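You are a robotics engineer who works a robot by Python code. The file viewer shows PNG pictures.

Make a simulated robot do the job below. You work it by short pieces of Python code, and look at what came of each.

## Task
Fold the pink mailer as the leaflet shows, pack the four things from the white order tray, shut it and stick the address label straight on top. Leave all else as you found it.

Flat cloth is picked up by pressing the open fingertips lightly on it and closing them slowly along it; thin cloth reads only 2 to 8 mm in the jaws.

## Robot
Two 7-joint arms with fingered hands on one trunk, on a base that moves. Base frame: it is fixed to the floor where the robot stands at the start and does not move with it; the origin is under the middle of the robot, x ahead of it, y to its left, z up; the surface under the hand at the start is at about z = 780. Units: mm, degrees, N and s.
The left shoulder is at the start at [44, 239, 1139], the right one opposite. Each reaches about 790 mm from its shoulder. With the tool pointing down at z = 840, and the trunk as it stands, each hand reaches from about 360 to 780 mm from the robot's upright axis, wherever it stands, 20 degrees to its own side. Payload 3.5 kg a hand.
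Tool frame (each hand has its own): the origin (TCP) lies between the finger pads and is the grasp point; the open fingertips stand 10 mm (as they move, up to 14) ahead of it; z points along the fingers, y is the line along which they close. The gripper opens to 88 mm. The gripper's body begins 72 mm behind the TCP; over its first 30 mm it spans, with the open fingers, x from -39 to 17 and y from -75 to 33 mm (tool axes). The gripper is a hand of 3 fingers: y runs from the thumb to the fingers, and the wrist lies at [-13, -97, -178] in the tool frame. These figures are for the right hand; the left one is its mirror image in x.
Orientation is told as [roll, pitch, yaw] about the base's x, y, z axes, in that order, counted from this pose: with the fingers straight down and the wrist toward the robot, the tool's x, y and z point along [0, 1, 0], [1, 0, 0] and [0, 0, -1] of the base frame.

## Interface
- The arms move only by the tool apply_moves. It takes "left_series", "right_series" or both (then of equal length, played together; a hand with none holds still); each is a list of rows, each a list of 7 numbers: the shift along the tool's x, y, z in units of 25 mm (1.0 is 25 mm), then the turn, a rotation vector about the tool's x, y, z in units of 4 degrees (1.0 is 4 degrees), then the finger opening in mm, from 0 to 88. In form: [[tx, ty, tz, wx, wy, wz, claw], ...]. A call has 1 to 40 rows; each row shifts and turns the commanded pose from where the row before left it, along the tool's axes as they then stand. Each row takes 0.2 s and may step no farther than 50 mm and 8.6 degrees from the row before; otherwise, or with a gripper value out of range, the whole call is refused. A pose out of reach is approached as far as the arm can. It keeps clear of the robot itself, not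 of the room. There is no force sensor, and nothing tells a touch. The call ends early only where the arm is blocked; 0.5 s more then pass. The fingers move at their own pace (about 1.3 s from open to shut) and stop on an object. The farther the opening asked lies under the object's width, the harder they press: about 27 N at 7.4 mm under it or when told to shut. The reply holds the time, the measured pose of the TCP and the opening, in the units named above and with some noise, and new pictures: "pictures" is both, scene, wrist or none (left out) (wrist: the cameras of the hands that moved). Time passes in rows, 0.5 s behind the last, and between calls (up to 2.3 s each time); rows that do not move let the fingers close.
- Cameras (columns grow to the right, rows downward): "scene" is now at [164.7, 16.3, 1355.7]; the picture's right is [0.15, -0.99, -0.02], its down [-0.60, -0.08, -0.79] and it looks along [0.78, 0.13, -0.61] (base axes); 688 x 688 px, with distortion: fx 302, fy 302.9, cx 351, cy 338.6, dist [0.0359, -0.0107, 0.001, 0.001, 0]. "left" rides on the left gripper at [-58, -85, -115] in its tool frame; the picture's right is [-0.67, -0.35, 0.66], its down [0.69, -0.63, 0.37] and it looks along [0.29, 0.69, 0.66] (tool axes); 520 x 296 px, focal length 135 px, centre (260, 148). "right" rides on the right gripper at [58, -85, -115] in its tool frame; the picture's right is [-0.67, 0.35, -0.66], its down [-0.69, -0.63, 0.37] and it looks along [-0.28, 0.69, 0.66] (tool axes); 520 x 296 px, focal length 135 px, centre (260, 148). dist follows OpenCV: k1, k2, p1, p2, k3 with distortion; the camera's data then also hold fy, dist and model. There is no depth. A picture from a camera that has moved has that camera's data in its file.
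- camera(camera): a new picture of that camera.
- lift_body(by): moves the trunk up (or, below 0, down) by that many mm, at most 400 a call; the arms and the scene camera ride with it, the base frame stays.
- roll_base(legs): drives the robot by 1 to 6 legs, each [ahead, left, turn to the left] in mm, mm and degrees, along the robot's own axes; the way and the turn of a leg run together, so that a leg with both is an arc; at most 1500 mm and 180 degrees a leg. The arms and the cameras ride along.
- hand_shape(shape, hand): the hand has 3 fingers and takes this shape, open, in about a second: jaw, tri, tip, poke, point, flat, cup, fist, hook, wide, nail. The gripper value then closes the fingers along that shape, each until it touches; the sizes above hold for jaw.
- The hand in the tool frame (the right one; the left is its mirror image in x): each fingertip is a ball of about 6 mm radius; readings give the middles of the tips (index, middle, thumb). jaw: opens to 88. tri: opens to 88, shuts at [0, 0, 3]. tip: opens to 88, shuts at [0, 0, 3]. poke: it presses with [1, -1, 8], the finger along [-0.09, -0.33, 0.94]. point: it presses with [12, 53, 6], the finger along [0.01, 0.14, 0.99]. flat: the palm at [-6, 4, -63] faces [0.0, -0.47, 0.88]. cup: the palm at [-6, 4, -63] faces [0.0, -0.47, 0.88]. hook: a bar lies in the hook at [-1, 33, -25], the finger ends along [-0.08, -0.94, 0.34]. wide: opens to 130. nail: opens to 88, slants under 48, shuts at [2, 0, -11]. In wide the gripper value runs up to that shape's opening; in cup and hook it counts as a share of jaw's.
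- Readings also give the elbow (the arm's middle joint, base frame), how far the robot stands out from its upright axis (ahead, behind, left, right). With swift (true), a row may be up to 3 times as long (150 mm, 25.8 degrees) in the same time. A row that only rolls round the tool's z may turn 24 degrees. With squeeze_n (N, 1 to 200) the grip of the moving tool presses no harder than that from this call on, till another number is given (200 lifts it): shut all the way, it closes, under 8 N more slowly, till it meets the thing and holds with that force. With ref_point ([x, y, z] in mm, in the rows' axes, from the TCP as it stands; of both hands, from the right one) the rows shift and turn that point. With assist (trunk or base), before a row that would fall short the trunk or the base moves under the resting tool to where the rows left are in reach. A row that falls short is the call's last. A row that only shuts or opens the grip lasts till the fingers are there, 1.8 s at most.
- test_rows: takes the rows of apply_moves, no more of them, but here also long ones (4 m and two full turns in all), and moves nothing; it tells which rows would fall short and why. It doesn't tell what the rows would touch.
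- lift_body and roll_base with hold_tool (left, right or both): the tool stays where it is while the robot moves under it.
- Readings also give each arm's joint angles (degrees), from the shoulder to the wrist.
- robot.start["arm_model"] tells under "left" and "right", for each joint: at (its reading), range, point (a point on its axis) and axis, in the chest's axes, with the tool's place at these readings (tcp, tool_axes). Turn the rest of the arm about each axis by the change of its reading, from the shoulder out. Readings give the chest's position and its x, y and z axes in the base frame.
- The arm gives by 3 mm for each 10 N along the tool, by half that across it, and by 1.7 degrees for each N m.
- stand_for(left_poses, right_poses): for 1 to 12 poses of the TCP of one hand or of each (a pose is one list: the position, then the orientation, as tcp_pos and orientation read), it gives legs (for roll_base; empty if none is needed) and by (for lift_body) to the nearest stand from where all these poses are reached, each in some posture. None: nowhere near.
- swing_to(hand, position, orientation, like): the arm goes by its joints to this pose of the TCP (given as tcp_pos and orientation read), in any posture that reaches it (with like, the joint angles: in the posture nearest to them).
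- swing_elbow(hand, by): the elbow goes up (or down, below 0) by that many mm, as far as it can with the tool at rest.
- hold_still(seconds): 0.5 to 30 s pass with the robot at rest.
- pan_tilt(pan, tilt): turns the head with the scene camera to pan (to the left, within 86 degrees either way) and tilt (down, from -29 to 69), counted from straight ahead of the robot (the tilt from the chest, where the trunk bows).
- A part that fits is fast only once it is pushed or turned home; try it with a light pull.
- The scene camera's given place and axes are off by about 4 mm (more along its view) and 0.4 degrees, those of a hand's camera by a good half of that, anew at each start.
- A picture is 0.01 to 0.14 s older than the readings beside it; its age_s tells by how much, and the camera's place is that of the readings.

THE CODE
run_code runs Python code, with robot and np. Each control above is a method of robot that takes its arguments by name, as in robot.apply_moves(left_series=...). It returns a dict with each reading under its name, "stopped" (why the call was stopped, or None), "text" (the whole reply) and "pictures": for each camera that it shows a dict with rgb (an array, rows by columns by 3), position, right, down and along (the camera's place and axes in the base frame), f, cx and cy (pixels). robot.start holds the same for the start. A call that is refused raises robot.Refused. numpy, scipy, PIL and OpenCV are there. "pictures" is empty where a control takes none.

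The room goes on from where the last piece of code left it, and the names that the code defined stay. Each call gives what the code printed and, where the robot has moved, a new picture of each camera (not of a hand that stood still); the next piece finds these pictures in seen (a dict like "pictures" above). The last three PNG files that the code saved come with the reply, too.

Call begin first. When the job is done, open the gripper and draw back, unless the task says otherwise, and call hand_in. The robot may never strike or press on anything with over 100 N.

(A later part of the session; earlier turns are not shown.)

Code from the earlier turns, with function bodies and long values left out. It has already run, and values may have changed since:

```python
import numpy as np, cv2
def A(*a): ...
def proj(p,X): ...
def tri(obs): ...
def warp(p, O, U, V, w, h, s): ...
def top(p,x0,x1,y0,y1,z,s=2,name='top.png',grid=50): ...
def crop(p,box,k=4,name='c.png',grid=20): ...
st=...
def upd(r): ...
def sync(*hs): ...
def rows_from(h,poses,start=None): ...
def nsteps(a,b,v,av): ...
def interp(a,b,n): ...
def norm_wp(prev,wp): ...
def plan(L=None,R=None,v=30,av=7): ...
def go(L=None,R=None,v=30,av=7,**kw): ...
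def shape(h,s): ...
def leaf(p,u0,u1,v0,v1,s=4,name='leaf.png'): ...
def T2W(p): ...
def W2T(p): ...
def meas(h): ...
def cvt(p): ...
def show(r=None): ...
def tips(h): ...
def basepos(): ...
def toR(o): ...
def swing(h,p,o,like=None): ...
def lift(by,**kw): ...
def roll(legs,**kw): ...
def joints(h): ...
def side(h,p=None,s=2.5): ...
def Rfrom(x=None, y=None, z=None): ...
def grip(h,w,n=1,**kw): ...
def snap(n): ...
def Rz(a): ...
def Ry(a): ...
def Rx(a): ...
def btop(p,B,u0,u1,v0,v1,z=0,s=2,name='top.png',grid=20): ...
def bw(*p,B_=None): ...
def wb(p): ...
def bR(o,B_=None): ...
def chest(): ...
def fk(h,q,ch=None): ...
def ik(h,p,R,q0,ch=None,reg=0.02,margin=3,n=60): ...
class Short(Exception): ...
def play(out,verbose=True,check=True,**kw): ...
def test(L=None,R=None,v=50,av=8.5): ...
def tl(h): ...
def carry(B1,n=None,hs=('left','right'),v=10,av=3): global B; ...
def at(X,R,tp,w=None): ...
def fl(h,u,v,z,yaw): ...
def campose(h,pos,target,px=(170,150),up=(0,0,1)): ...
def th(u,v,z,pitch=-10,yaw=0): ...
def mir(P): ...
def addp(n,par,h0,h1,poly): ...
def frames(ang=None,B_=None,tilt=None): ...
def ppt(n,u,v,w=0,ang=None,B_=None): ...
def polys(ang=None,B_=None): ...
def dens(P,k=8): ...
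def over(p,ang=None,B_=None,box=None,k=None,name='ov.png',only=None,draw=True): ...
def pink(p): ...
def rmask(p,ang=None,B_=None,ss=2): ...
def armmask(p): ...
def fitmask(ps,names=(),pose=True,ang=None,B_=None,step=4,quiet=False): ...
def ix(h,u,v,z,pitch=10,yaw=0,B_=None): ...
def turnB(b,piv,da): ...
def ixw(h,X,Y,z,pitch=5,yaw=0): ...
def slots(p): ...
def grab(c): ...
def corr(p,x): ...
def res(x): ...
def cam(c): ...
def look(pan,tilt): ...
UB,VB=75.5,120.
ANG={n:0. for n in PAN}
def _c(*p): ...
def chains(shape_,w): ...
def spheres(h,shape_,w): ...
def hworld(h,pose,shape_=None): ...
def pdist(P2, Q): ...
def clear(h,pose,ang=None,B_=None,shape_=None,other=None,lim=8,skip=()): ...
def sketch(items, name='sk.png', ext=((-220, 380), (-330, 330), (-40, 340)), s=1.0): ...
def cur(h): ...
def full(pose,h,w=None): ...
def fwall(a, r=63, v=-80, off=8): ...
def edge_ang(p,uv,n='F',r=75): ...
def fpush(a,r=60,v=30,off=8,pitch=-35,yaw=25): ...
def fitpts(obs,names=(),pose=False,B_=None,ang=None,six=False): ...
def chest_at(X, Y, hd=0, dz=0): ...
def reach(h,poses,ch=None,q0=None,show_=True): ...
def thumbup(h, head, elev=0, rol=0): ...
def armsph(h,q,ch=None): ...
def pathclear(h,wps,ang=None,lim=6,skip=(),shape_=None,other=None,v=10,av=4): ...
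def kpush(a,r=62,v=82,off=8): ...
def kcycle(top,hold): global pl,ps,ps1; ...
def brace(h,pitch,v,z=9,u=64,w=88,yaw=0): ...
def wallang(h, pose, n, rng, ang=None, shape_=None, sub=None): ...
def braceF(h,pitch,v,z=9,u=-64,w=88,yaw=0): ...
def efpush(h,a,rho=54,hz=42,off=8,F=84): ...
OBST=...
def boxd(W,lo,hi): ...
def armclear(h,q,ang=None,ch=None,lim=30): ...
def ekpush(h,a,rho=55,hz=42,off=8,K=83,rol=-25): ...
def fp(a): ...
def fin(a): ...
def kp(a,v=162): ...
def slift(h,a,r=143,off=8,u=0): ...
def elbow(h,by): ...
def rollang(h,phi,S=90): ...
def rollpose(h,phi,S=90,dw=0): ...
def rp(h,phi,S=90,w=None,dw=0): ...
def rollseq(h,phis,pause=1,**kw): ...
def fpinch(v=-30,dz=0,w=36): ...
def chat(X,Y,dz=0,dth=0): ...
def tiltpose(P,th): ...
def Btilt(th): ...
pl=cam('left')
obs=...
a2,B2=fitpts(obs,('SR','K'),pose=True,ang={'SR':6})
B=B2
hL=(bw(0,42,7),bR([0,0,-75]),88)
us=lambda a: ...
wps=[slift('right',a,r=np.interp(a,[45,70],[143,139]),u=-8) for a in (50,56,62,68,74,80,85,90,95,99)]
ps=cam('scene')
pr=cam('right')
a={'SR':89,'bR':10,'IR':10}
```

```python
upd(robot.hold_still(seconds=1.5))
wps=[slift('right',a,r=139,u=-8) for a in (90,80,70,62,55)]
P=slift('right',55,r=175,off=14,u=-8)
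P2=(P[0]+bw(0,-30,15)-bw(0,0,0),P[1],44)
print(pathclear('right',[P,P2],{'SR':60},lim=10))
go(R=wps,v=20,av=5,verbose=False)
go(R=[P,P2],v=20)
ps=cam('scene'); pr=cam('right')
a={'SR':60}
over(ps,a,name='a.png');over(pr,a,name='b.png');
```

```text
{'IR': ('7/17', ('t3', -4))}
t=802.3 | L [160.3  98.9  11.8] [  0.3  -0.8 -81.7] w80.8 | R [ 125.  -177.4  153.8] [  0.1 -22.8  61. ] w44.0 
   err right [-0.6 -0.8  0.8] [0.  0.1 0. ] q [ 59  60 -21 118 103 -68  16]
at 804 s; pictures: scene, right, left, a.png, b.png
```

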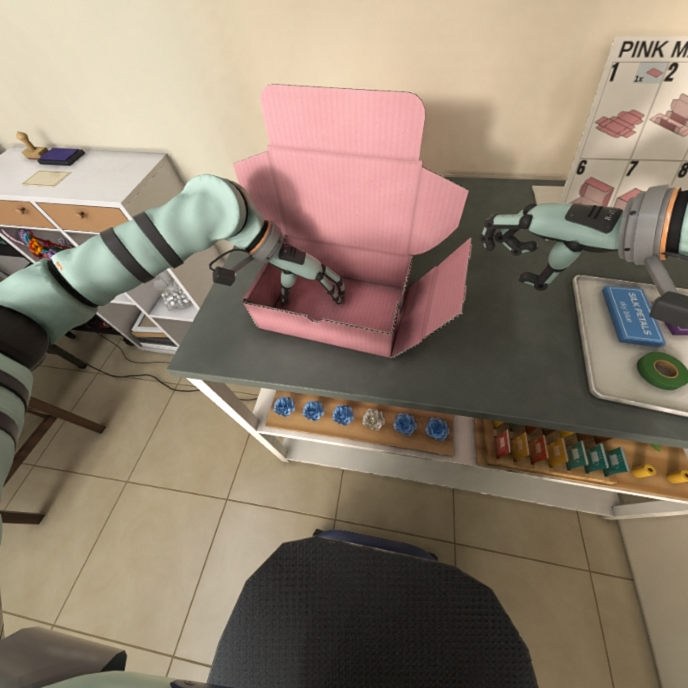

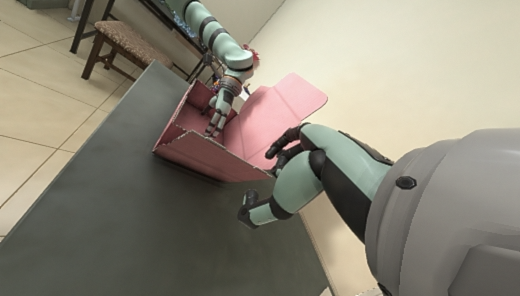

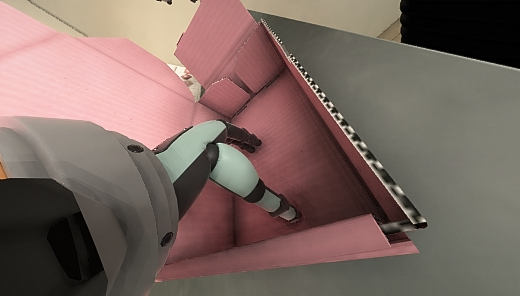

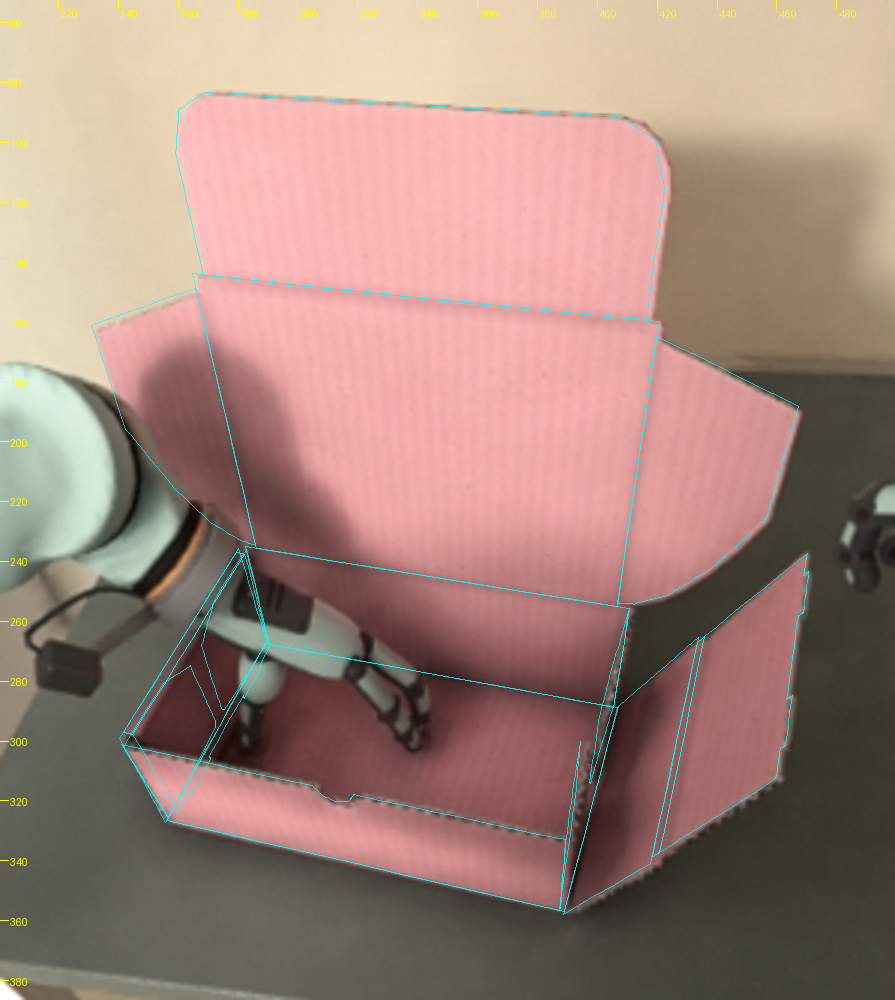

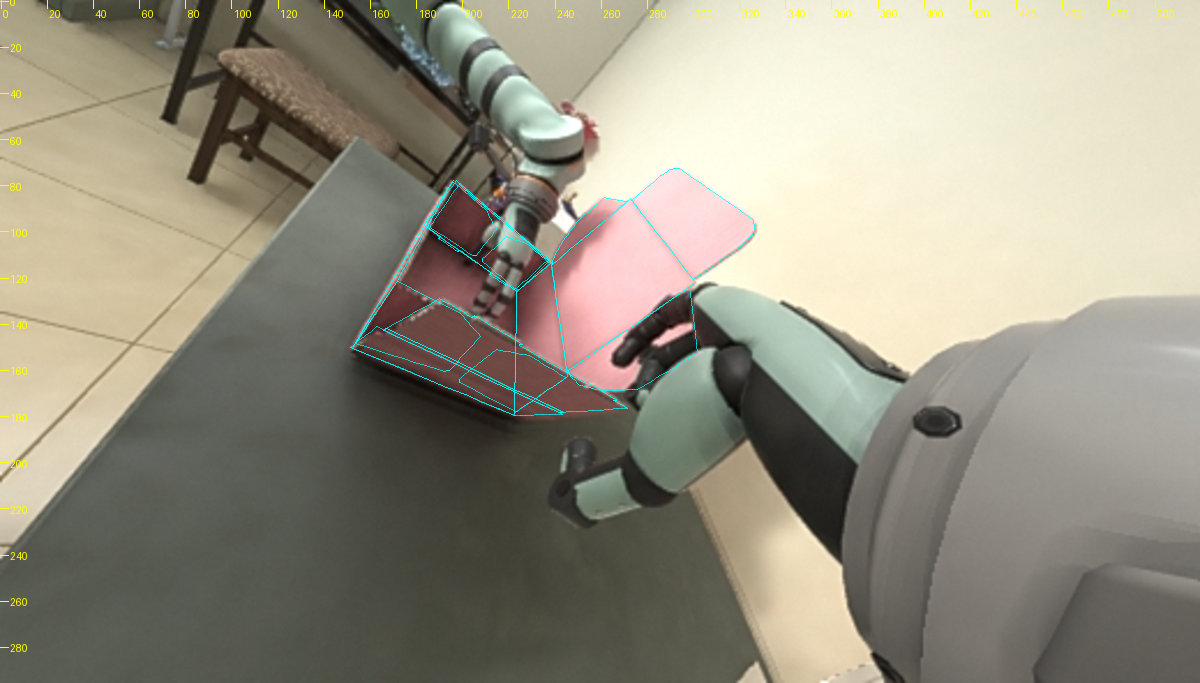

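```python
ANG['SR']=60
P1=rollpose('right',0,62); P1=(P1[0]+bw(0,-12,0)-bw(0,0,0),P1[1],88)
Pa=(P1[0]+bw(0,-35,40)-bw(0,0,0),P1[1],88)
P0=(st.cmd['right'][0]+bw(0,-35,0)-bw(0,0,0),None,44)
go(R=[P0],verbose=False); shape('right','jaw')
print(pathclear('right',[Pa,P1],lim=10))
o=reach('right',[Pa,P1,rp('right',0,75),rp('right',40)]); print([armclear('right',q) for q,e in o])
for P in (Pa,P1):
    W,nm=hworld('right',P); d=boxd(W,*OBST[-1][1:]); print('tray dist',d.min(),nm[d.argmin()], (W[:,2]-W[:,3]).min())
```

```text
{'IR': ('15/16', ('m3', 1))}
   r [ 40  43  -4  99 145 -76 -40] e0 elbow [-150. -487.   49.] wrist [ 113. -355.  153.]
   r [ 40  37  -8  97 139 -74 -44] e0 elbow [-149. -461.   28.] wrist [ 117. -320.  113.]
   r [ 43  33 -10  97 134 -70 -44] e0 elbow [-137. -441.   24.] wrist [ 122. -284.  118.]
   r [ 51  31 -20  97 120 -63 -35] e0 elbow [ -99. -416.   42.] wrist [ 131. -212.  139.]
[{}, {'table': 27, 'tray': 7}, {'table': 24, 'tray': 5}, {'IR': 27, 'tray': 19}]
tray dist 67.52986902228766 cam 76.07983557907909
tray dist 31.058914869352428 cam 36.07983557907909
at 808 s; pictures: scene, right
```

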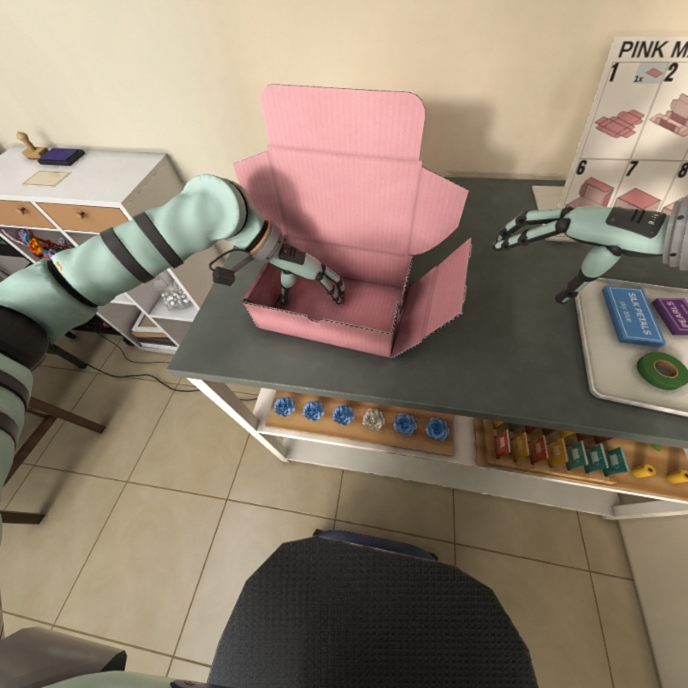

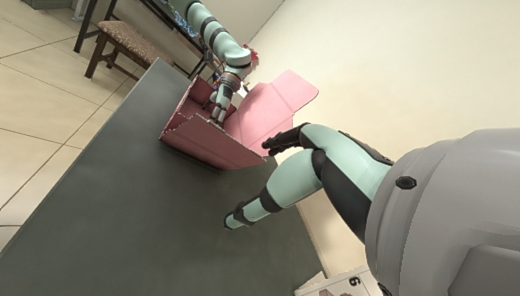

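```python
elbow('right',110)
o=reach('right',[Pa,P1,rp('right',0,75),rp('right',40),rp('right',100),rp('right',178)]); print([armclear('right',q) for q,e in o])
go(R=[Pa],v=20,av=5)
print(W2T(st.r['right_elbow']),armclear('right',joints('right'),lim=60))
```

```text
elbow right [-141.8 -570.9  274.3] [ 74.4  83.9 -49.6 118.7 116.7 -38.4  -4.3]
   r [ 44  59 -21  99 161 -61 -59] e0 elbow [-148. -536.  113.] wrist [ 113. -355.  153.]
   r [ 45  52 -26  97 156 -58 -63] e0 elbow [-139. -513.   88.] wrist [ 117. -320.  113.]
   r [ 48  49 -29  97 152 -53 -63] e0 elbow [-123. -495.   82.] wrist [ 122. -284.  118.]
   r [ 60  47 -41  97 139 -42 -54] e0 elbow [ -77. -469.  111.] wrist [ 131. -212.  139.]
   r [ 76  48 -59  95 125 -38 -37] e0 elbow [ -36. -449.  169.] wrist [ 137. -165.  147.]
   r [101  45 -82  90 119 -56  -7] e0 elbow [   1. -397.  266.] wrist [ 142. -118.  175.]
[{}, {'tray': 27}, {'tray': 26}, {'IR': 27}, {'IR': -18}, {'IR': 3}]
t=814.4 | L [158.5  99.4  12.2] [  0.3  -0.8 -81.7] w80.7 | R [ 117.4 -208.   121.8] [ -0.4 -52.5  83.2] w82.5 
   err right [-1.   0.9 -0.6] [-0.  -0.2 -0. ] q [ 41  52 -12 100 152 -67 -50]
[-153.2 -516.6   82.4] {'tray': 53}
at 815 s; pictures: scene, right
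```

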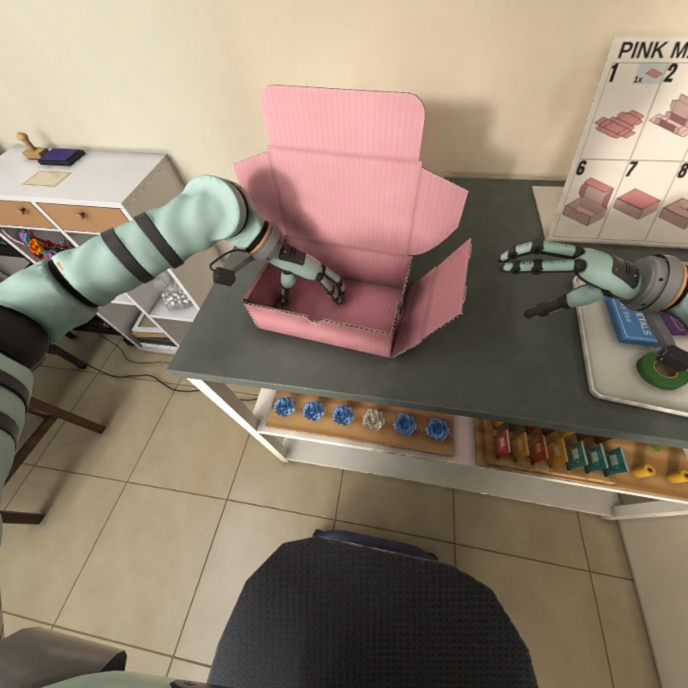

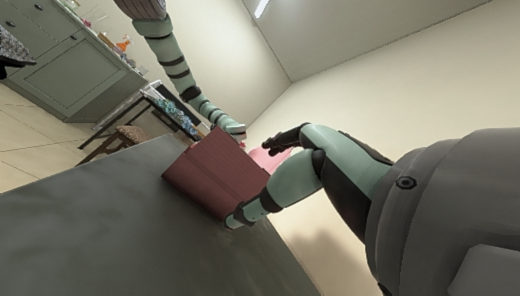

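```python
def rp2(h,phi,S,pitch,rho=56,off=8.5):
    s=1 if h=='left' else -1; n='L' if s==1 else 'R'
    return at(ppt('I'+n,0,s*(201.7+rho),-off,rollang(h,phi,S)),bR([0,pitch,-90*s]),A(0,50,3),88)
seq2=[(0,58,-46,62,14),(0,66,-46,60,8.5),(0,75,-46,57,8.5),(5,84,-47,55,8.5),(15,90,-48,53,8.5)]
for x in seq2: print(x,clear('right',rp2('right',*x),rollang('right',x[0],max(60,x[1]))))
o=reach('right',[rp2('right',*x) for x in seq2]); print([armclear('right',q,lim=50).get('tray') for q,e in o])
go(R=[rp2('right',*seq2[0])],v=12,av=4)
print(W2T(st.r['right_elbow']),armclear('right',joints('right'),lim=60))
```

```text
(0, 58, -46, 62, 14) {}
(0, 66, -46, 60, 8.5) {'IR': ('m3', 1)}
(0, 75, -46, 57, 8.5) {'IR': ('m3', 0)}
(5, 84, -47, 55, 8.5) {'IR': ('m3', 1)}
(15, 90, -48, 53, 8.5) {'IR': ('m3', 1)}
   r [ 44  50 -19  98 144 -65 -49] e0 elbow [-141. -510.   79.] wrist [ 116. -328.  130.]
   r [ 47  49 -21 100 141 -61 -46] e0 elbow [-128. -502.   82.] wrist [ 119. -306.  141.]
   r [ 50  48 -23 100 138 -59 -45] e0 elbow [-117. -493.   83.] wrist [ 122. -285.  147.]
   r [ 52  45 -26  99 135 -56 -44] e0 elbow [-105. -478.   80.] wrist [ 125. -259.  148.]
   r [ 53  42 -27  98 132 -53 -44] e0 elbow [ -97. -461.   75.] wrist [ 128. -235.  144.]
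[38, 45, 46, 43, 36]
t=818.3 | L [158.4  99.3  12.3] [  0.2  -0.8 -81.7] w80.8 | R [ 121.2 -189.3   82.4] [ -0.1 -46.   83. ] w82.5 
   err right [ 0.1 -2.2 -0.2] [-0.  -0.1 -0.1] q [ 43  48 -15  99 142 -67 -46]
[-144.8 -504.1   70.5] {'table': 60, 'tray': 38}
at 819 s; pictures: scene, right
```

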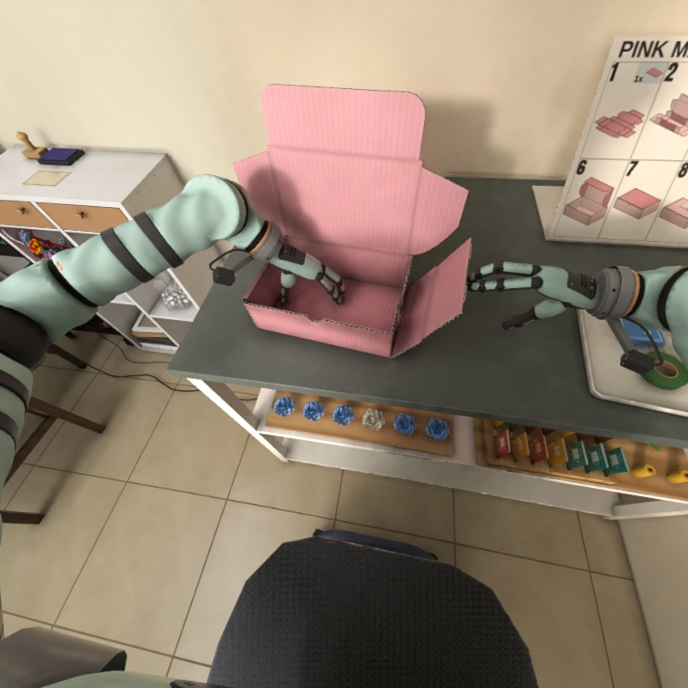

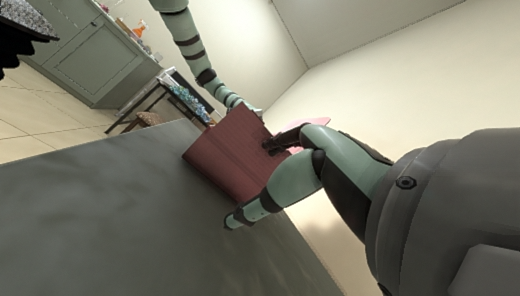

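```python
go(R=[rp2('right',*x) for x in seq2[1:]],v=8,av=4,verbose=False)
print(W2T(st.r['right_elbow']),armclear('right',joints('right'),rollang('right',15),lim=60))
go(R=[rp('right',x,w=88) for x in (28,40,50,60)],v=8,av=4)
print(W2T(st.r['right_elbow']),armclear('right',joints('right'),rollang('right',60),lim=60))
ps=cam('scene'); pl=cam('left')
a=rollang('right',60,90)
over(pl,a,name='b.png',box=(140,0,340,160)); over(ps,a,name='a.png');
```

```text
[-101.8 -452.8   65.1] {'table': 51, 'tray': 35}
t=827.1 | L [158.5  99.5  12.1] [  0.4  -0.7 -81.5] w80.6 | R [136.8 -58.8  85.1] [ -0.2 -44.6  83.3] w82.4 
   err right [-0.3 -1.3  1.5] [ 0.4 -0.2  0.3] q [ 55  36 -29  97 122 -54 -38]
[ -86.9 -433.2   64.4] {'table': 45, 'tray': 27}
at 828 s; pictures: scene, right, b.png, a.png
```

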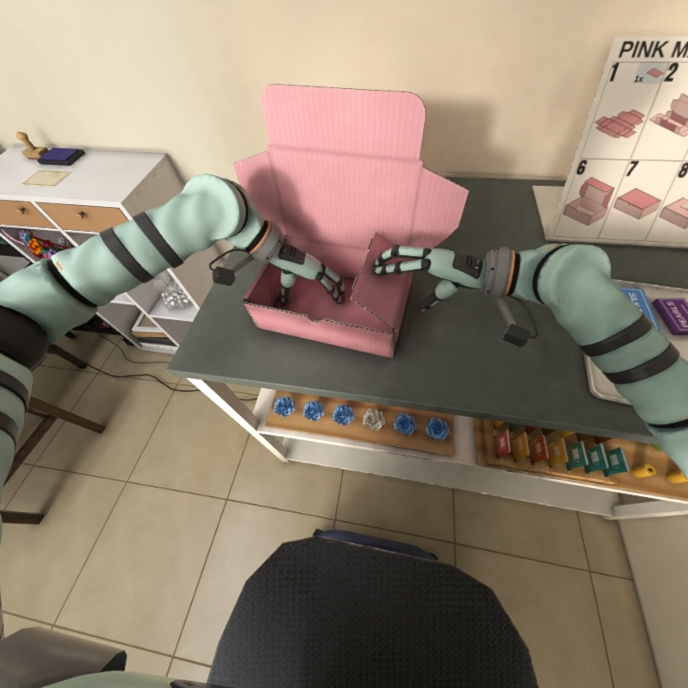

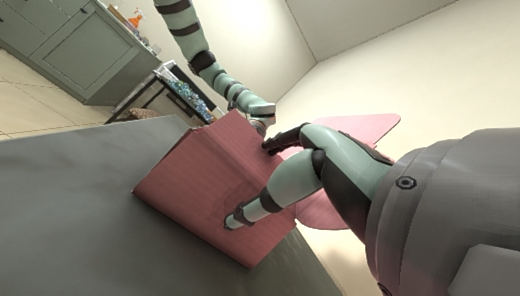

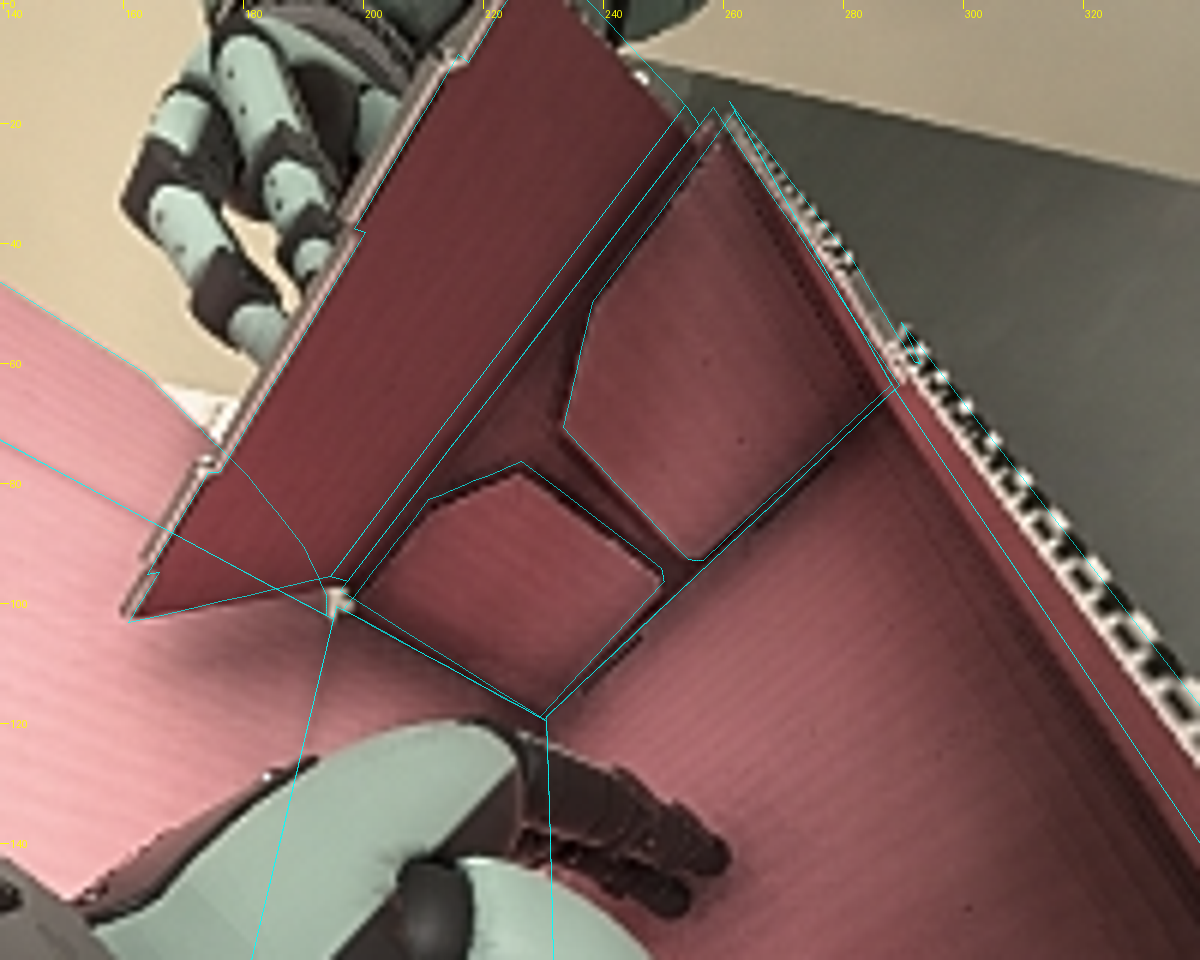

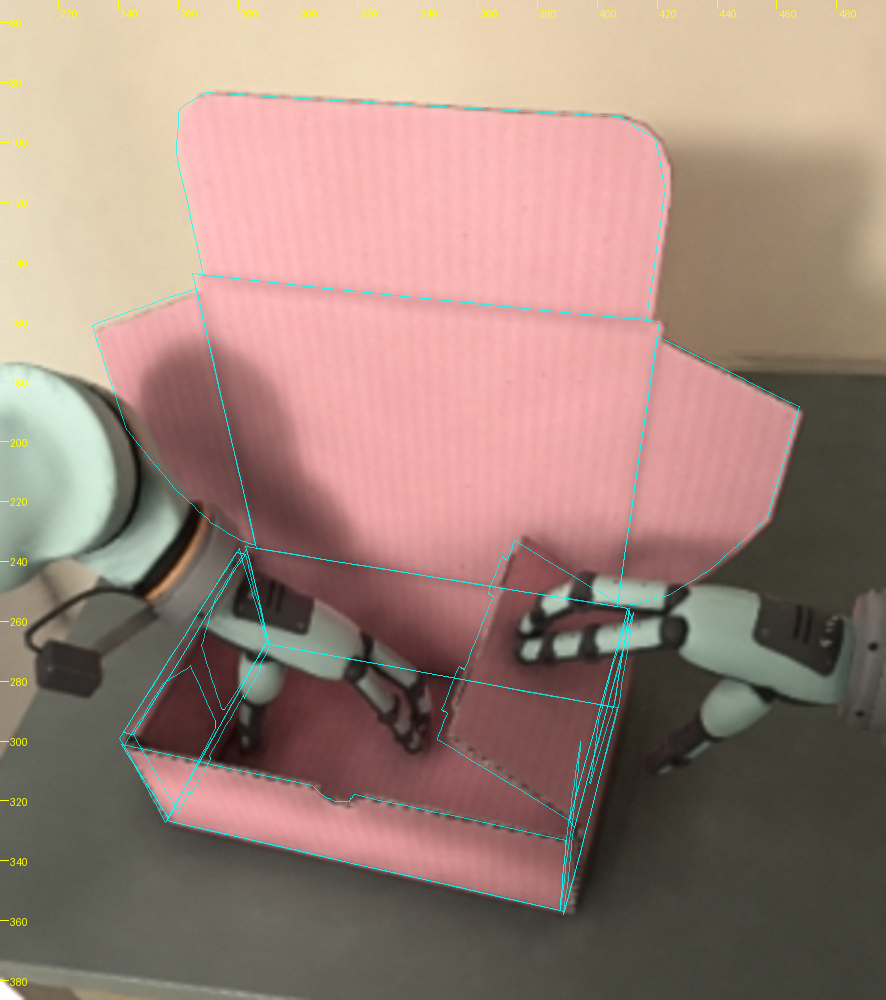

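```python
B=A(*bw(0,-1.5,0)[:2],B[2])
grip('right',88,squeeze_n=200)
rollseq('right',(70,78,85,92,100,110,120,128,135,142,150),pause=2)
print(tl('right'), wb(tips('right')), st.w)
rollseq('right',(157,164),pause=2)
upd(robot.hold_still(seconds=0.5))
print(tl('right'), wb(tips('right')), st.w)
ps=cam('scene'); pl=cam('left')
a=rollang('right',164,90)
over(pl,a,name='b.png',box=(140,0,340,160)); over(ps,a,name='a.png');
```

```text
t=838.9 | L [158.3  99.1  11.4] [  0.3  -0.8 -81.9] w81.1 | R [137.6 -50.7  45.1] [-0.3 -3.3 82.9] w31.0 
   err right [-0.3 -0.   1.2] [ 0.1 -0.3 -0. ] q [ 83  41 -56  93 108 -71  -1]
r z45.1 tips [[5.1, 20.8, 2.5], [-8.6, 21.5, 3.2], [0.1, -18.0, 2.5]] tz [43.8 43.2 41.6] [[  -5.4  -85.1   43.8]
 [   8.3  -84.4   43.2]
 [  -0.4 -123.9   41.6]] {'left': np.float64(88.0), 'right': np.float64(33.435240640087)}
t=841.3 | L [158.3  99.   11.2] [  0.4  -0.6 -81.8] w80.9 | R [137.5 -55.8  41.7] [-0.1  1.  82.9] w21.8 
   err right [ 0.2 -0.2  1.6] [ 0.1 -0.1  0. ] q [ 86  40 -58  92 109 -74   2]
r z41.3 tips [[5.0, 18.2, 2.9], [-9.4, 19.5, 3.4], [0.8, -15.1, 1.5]] tz [38.1 37.6 40.1] [[  -5.   -91.1   38.1]
 [   9.4  -89.8   37.6]
 [  -0.8 -124.4   40.1]] {'left': np.float64(88.0), 'right': np.float64(23.038293325826103)}
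at 843 s; pictures: scene, right, b.png, a.png
```

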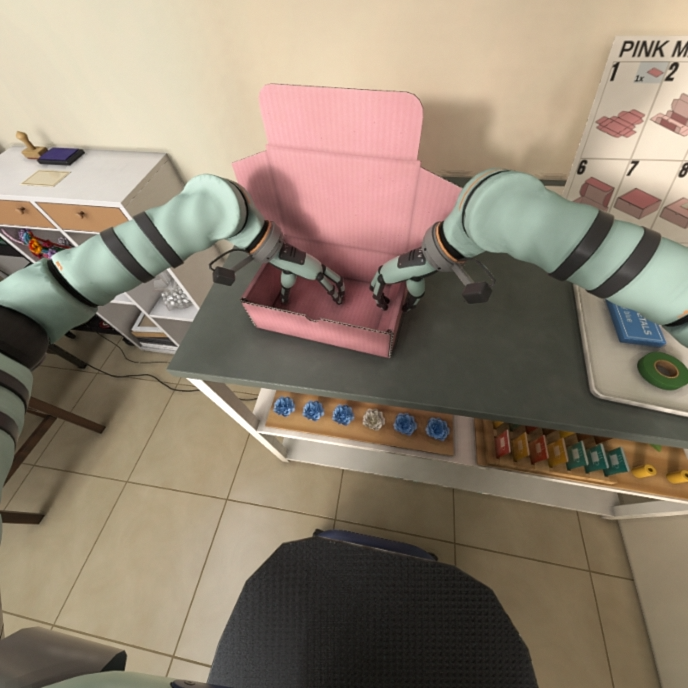

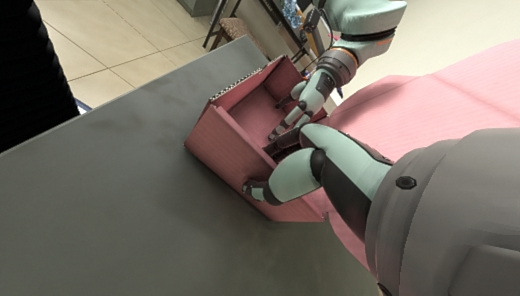

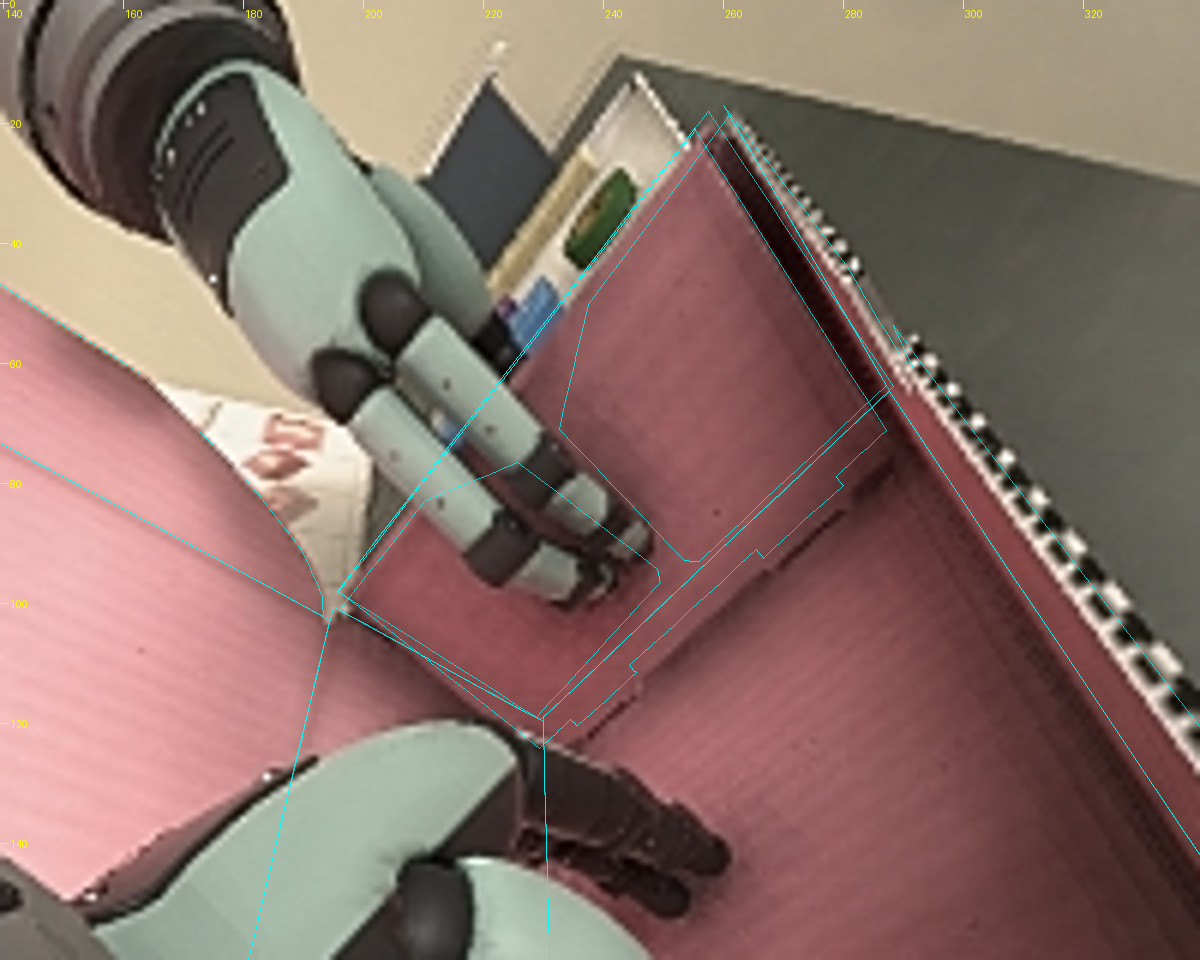

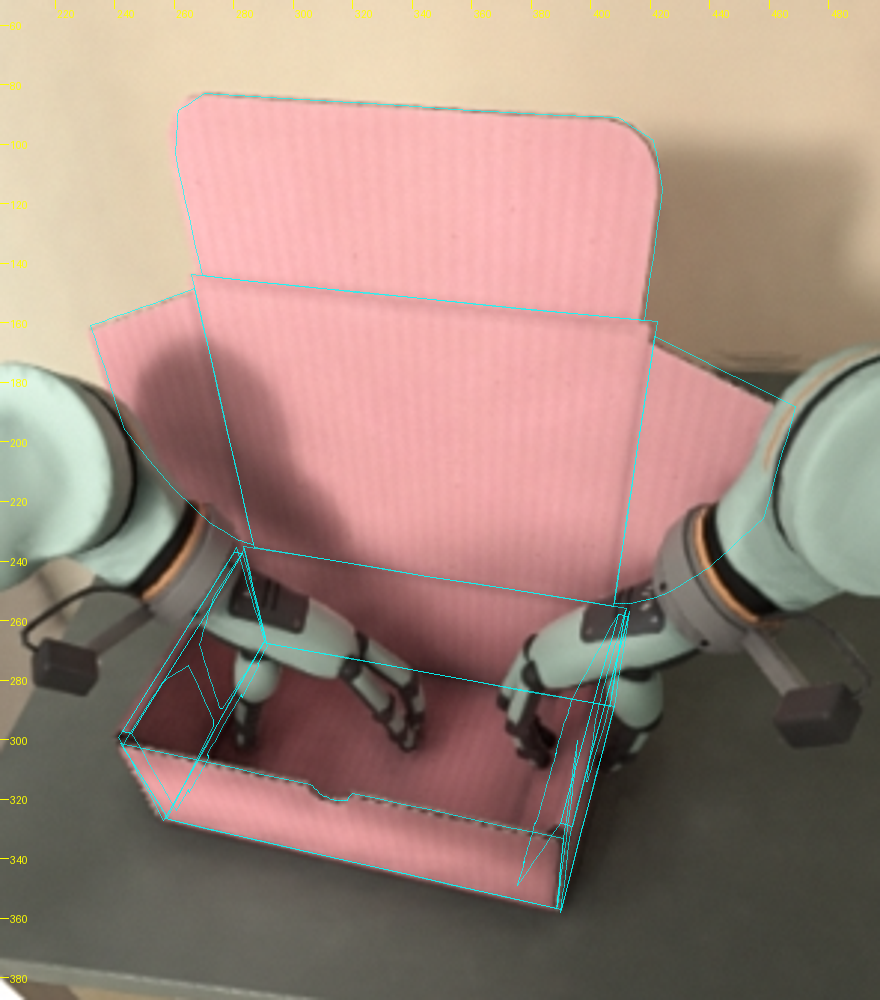

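```python
B=A(*bw(0,3.5,0)[:2],B[2])
Rz_=bR([0,0,90])
P0=at(bw(0,-110.5,38),Rz_,A(0,0,3),27)
play({'right':[P0,P0,P0]},verbose=False)
go(R=[at(bw(0,-109.5,20),Rz_,A(0,0,3),31)],v=6)
print(tl('right'), wb(tips('right')), st.w)
out=[]
for v_,w_ in ((112.5,22),(114.5,15),(116.5,8),(117.5,2)):
    out+=[at(bw(0,-v_,20),Rz_,A(0,0,3),w_)]*3
play({'right':out})
upd(robot.hold_still(seconds=1.5))
show(); print(tl('right'), wb(tips('right')), st.w)
pl=cam('left')
over(pl,rollang('right',180),name='b.png',box=(140,0,340,160),draw=False);
```

```text
t=849.5 | L [158.3  99.4  11.3] [  0.2  -0.9 -81.8] w81.1 | R [138.  -51.3  23.3] [-0.1 -0.1 82.9] w32.5 
   err right [ 0.1 -0.6  0.3] [ 0.1 -0.1  0. ] q [ 83  39 -58  91 107 -72   0]
r z23.3 tips [[5.1, 23.0, 3.1], [-10.1, 24.0, 3.1], [0.7, -19.3, 1.9]] tz [20.2 20.3 21.4] [[  -4.9  -87.1   20.2]
 [  10.3  -86.1   20.3]
 [  -0.5 -129.4   21.4]] {'left': np.float64(88.0), 'right': np.float64(31.0)}
t=852.7 | L [159.3 100.2  10.1] [  0.4  -0.9 -81.7] w81.1 | R [135.9 -58.8  21.9] [-0.1 -0.1 82.9] w8.5 
   err right [-1.1 -0.1 -1.1] [ 0.1 -0.1  0. ] q [ 83  40 -58  92 107 -72   0]
t=854.5 | L [158.8  99.9  10.1] [  0.2  -0.7 -81.9] w81.1 | R [135.6 -59.   22.1] [-0.1  0.  82.8] w8.2 
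r z22.1 tips [[7.3, 8.8, 3.0], [-9.3, 9.0, 1.6], [1.0, -6.7, 0.6]] tz [19.1 20.5 21.5] [[  -8.5 -109.2   19.1]
 [   8.1 -109.    20.5]
 [  -2.3 -124.7   21.5]] {'left': np.float64(88.0), 'right': 2}
at 855 s; pictures: scene, right, b.png
```

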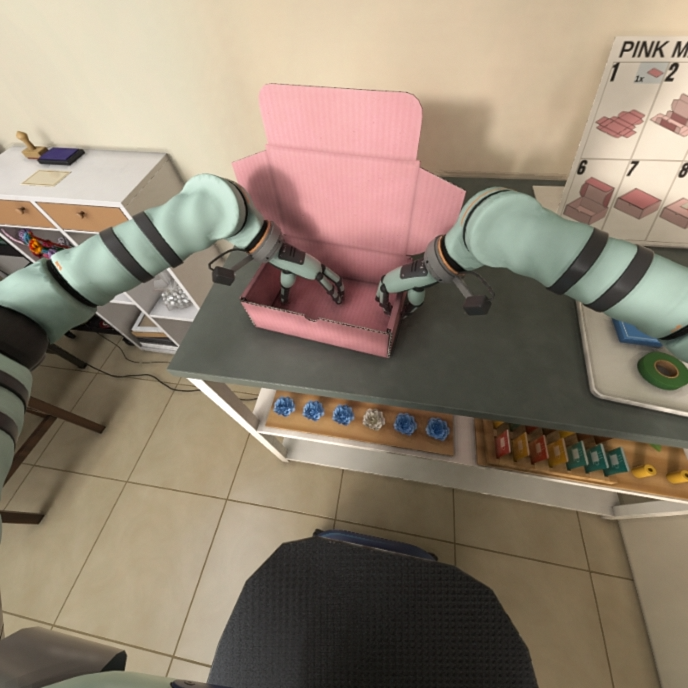

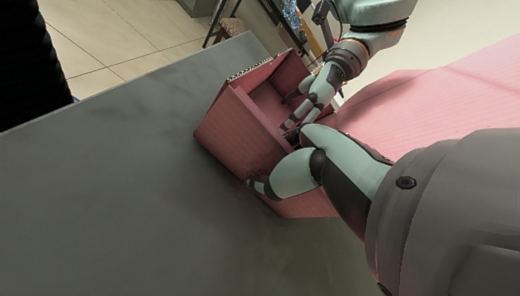

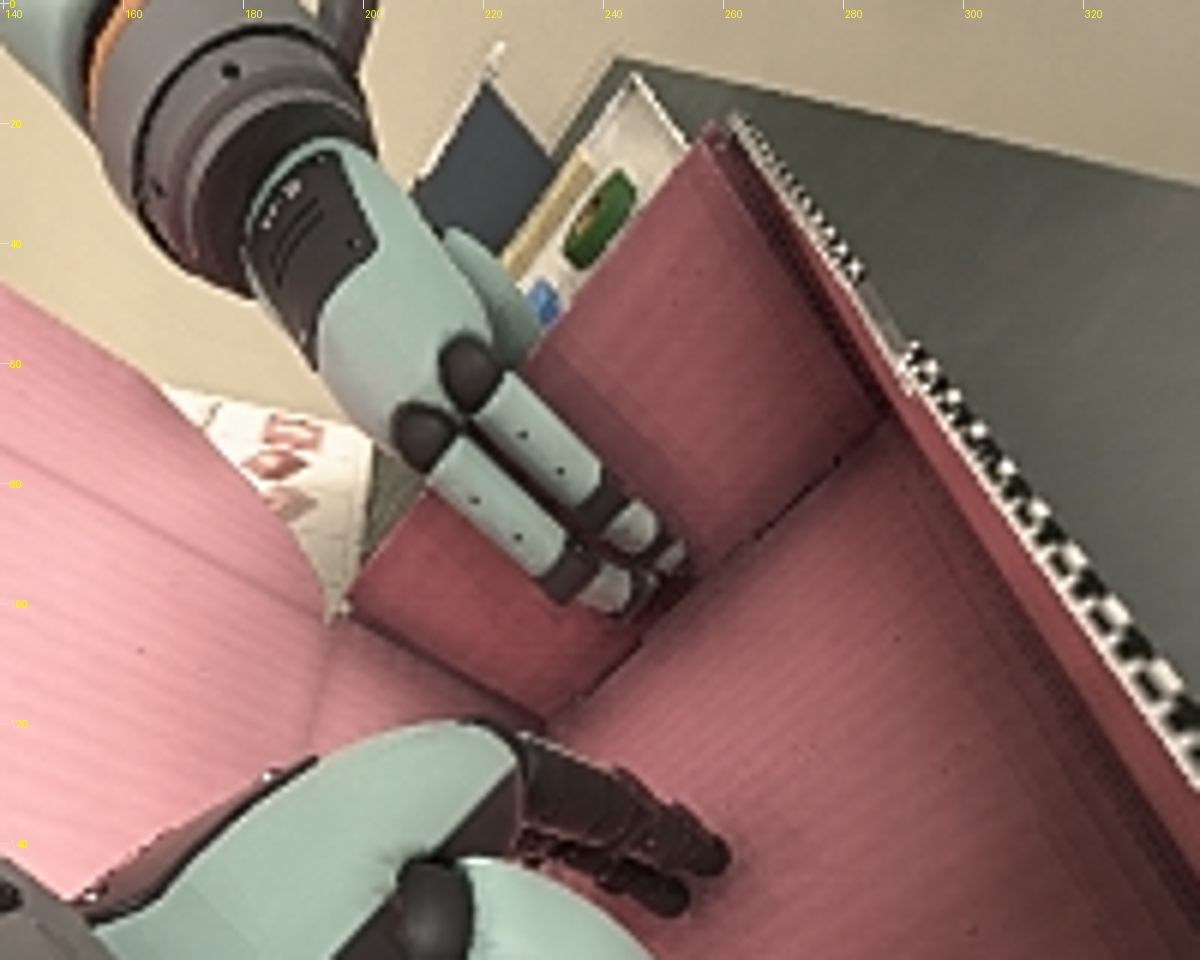

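```python
upd(robot.hold_still(seconds=1))
grip('right',45); 
go(R=[(st.cmd['right'][0]+A(0,0,85),None,45)],v=20)
upd(robot.hold_still(seconds=1))
ps=cam('scene'); pl=cam('left'); pr=cam('right')
ANG.update(SR=90,bR=90,IR=90,eFR=90,eKR=90,eKL=90,eFL=90,F=88,K=87)
over(pl,name='b.png',box=(140,0,340,160),draw=False); over(ps,name='a.png'); over(pr,name='c.png');
```

```text
t=862.7 | L [158.2  98.4  11.9] [  0.2  -0.8 -81.8] w80.9 | R [135.7 -59.2 110. ] [-0.2  0.  82.8] w42.6 
   err right [-1.3 -0.6  2. ] [-0.  -0.2 -0.1] q [ 92  43 -56  93 117 -79   6]
at 866 s; pictures: scene, right, b.png, a.png, c.png
```

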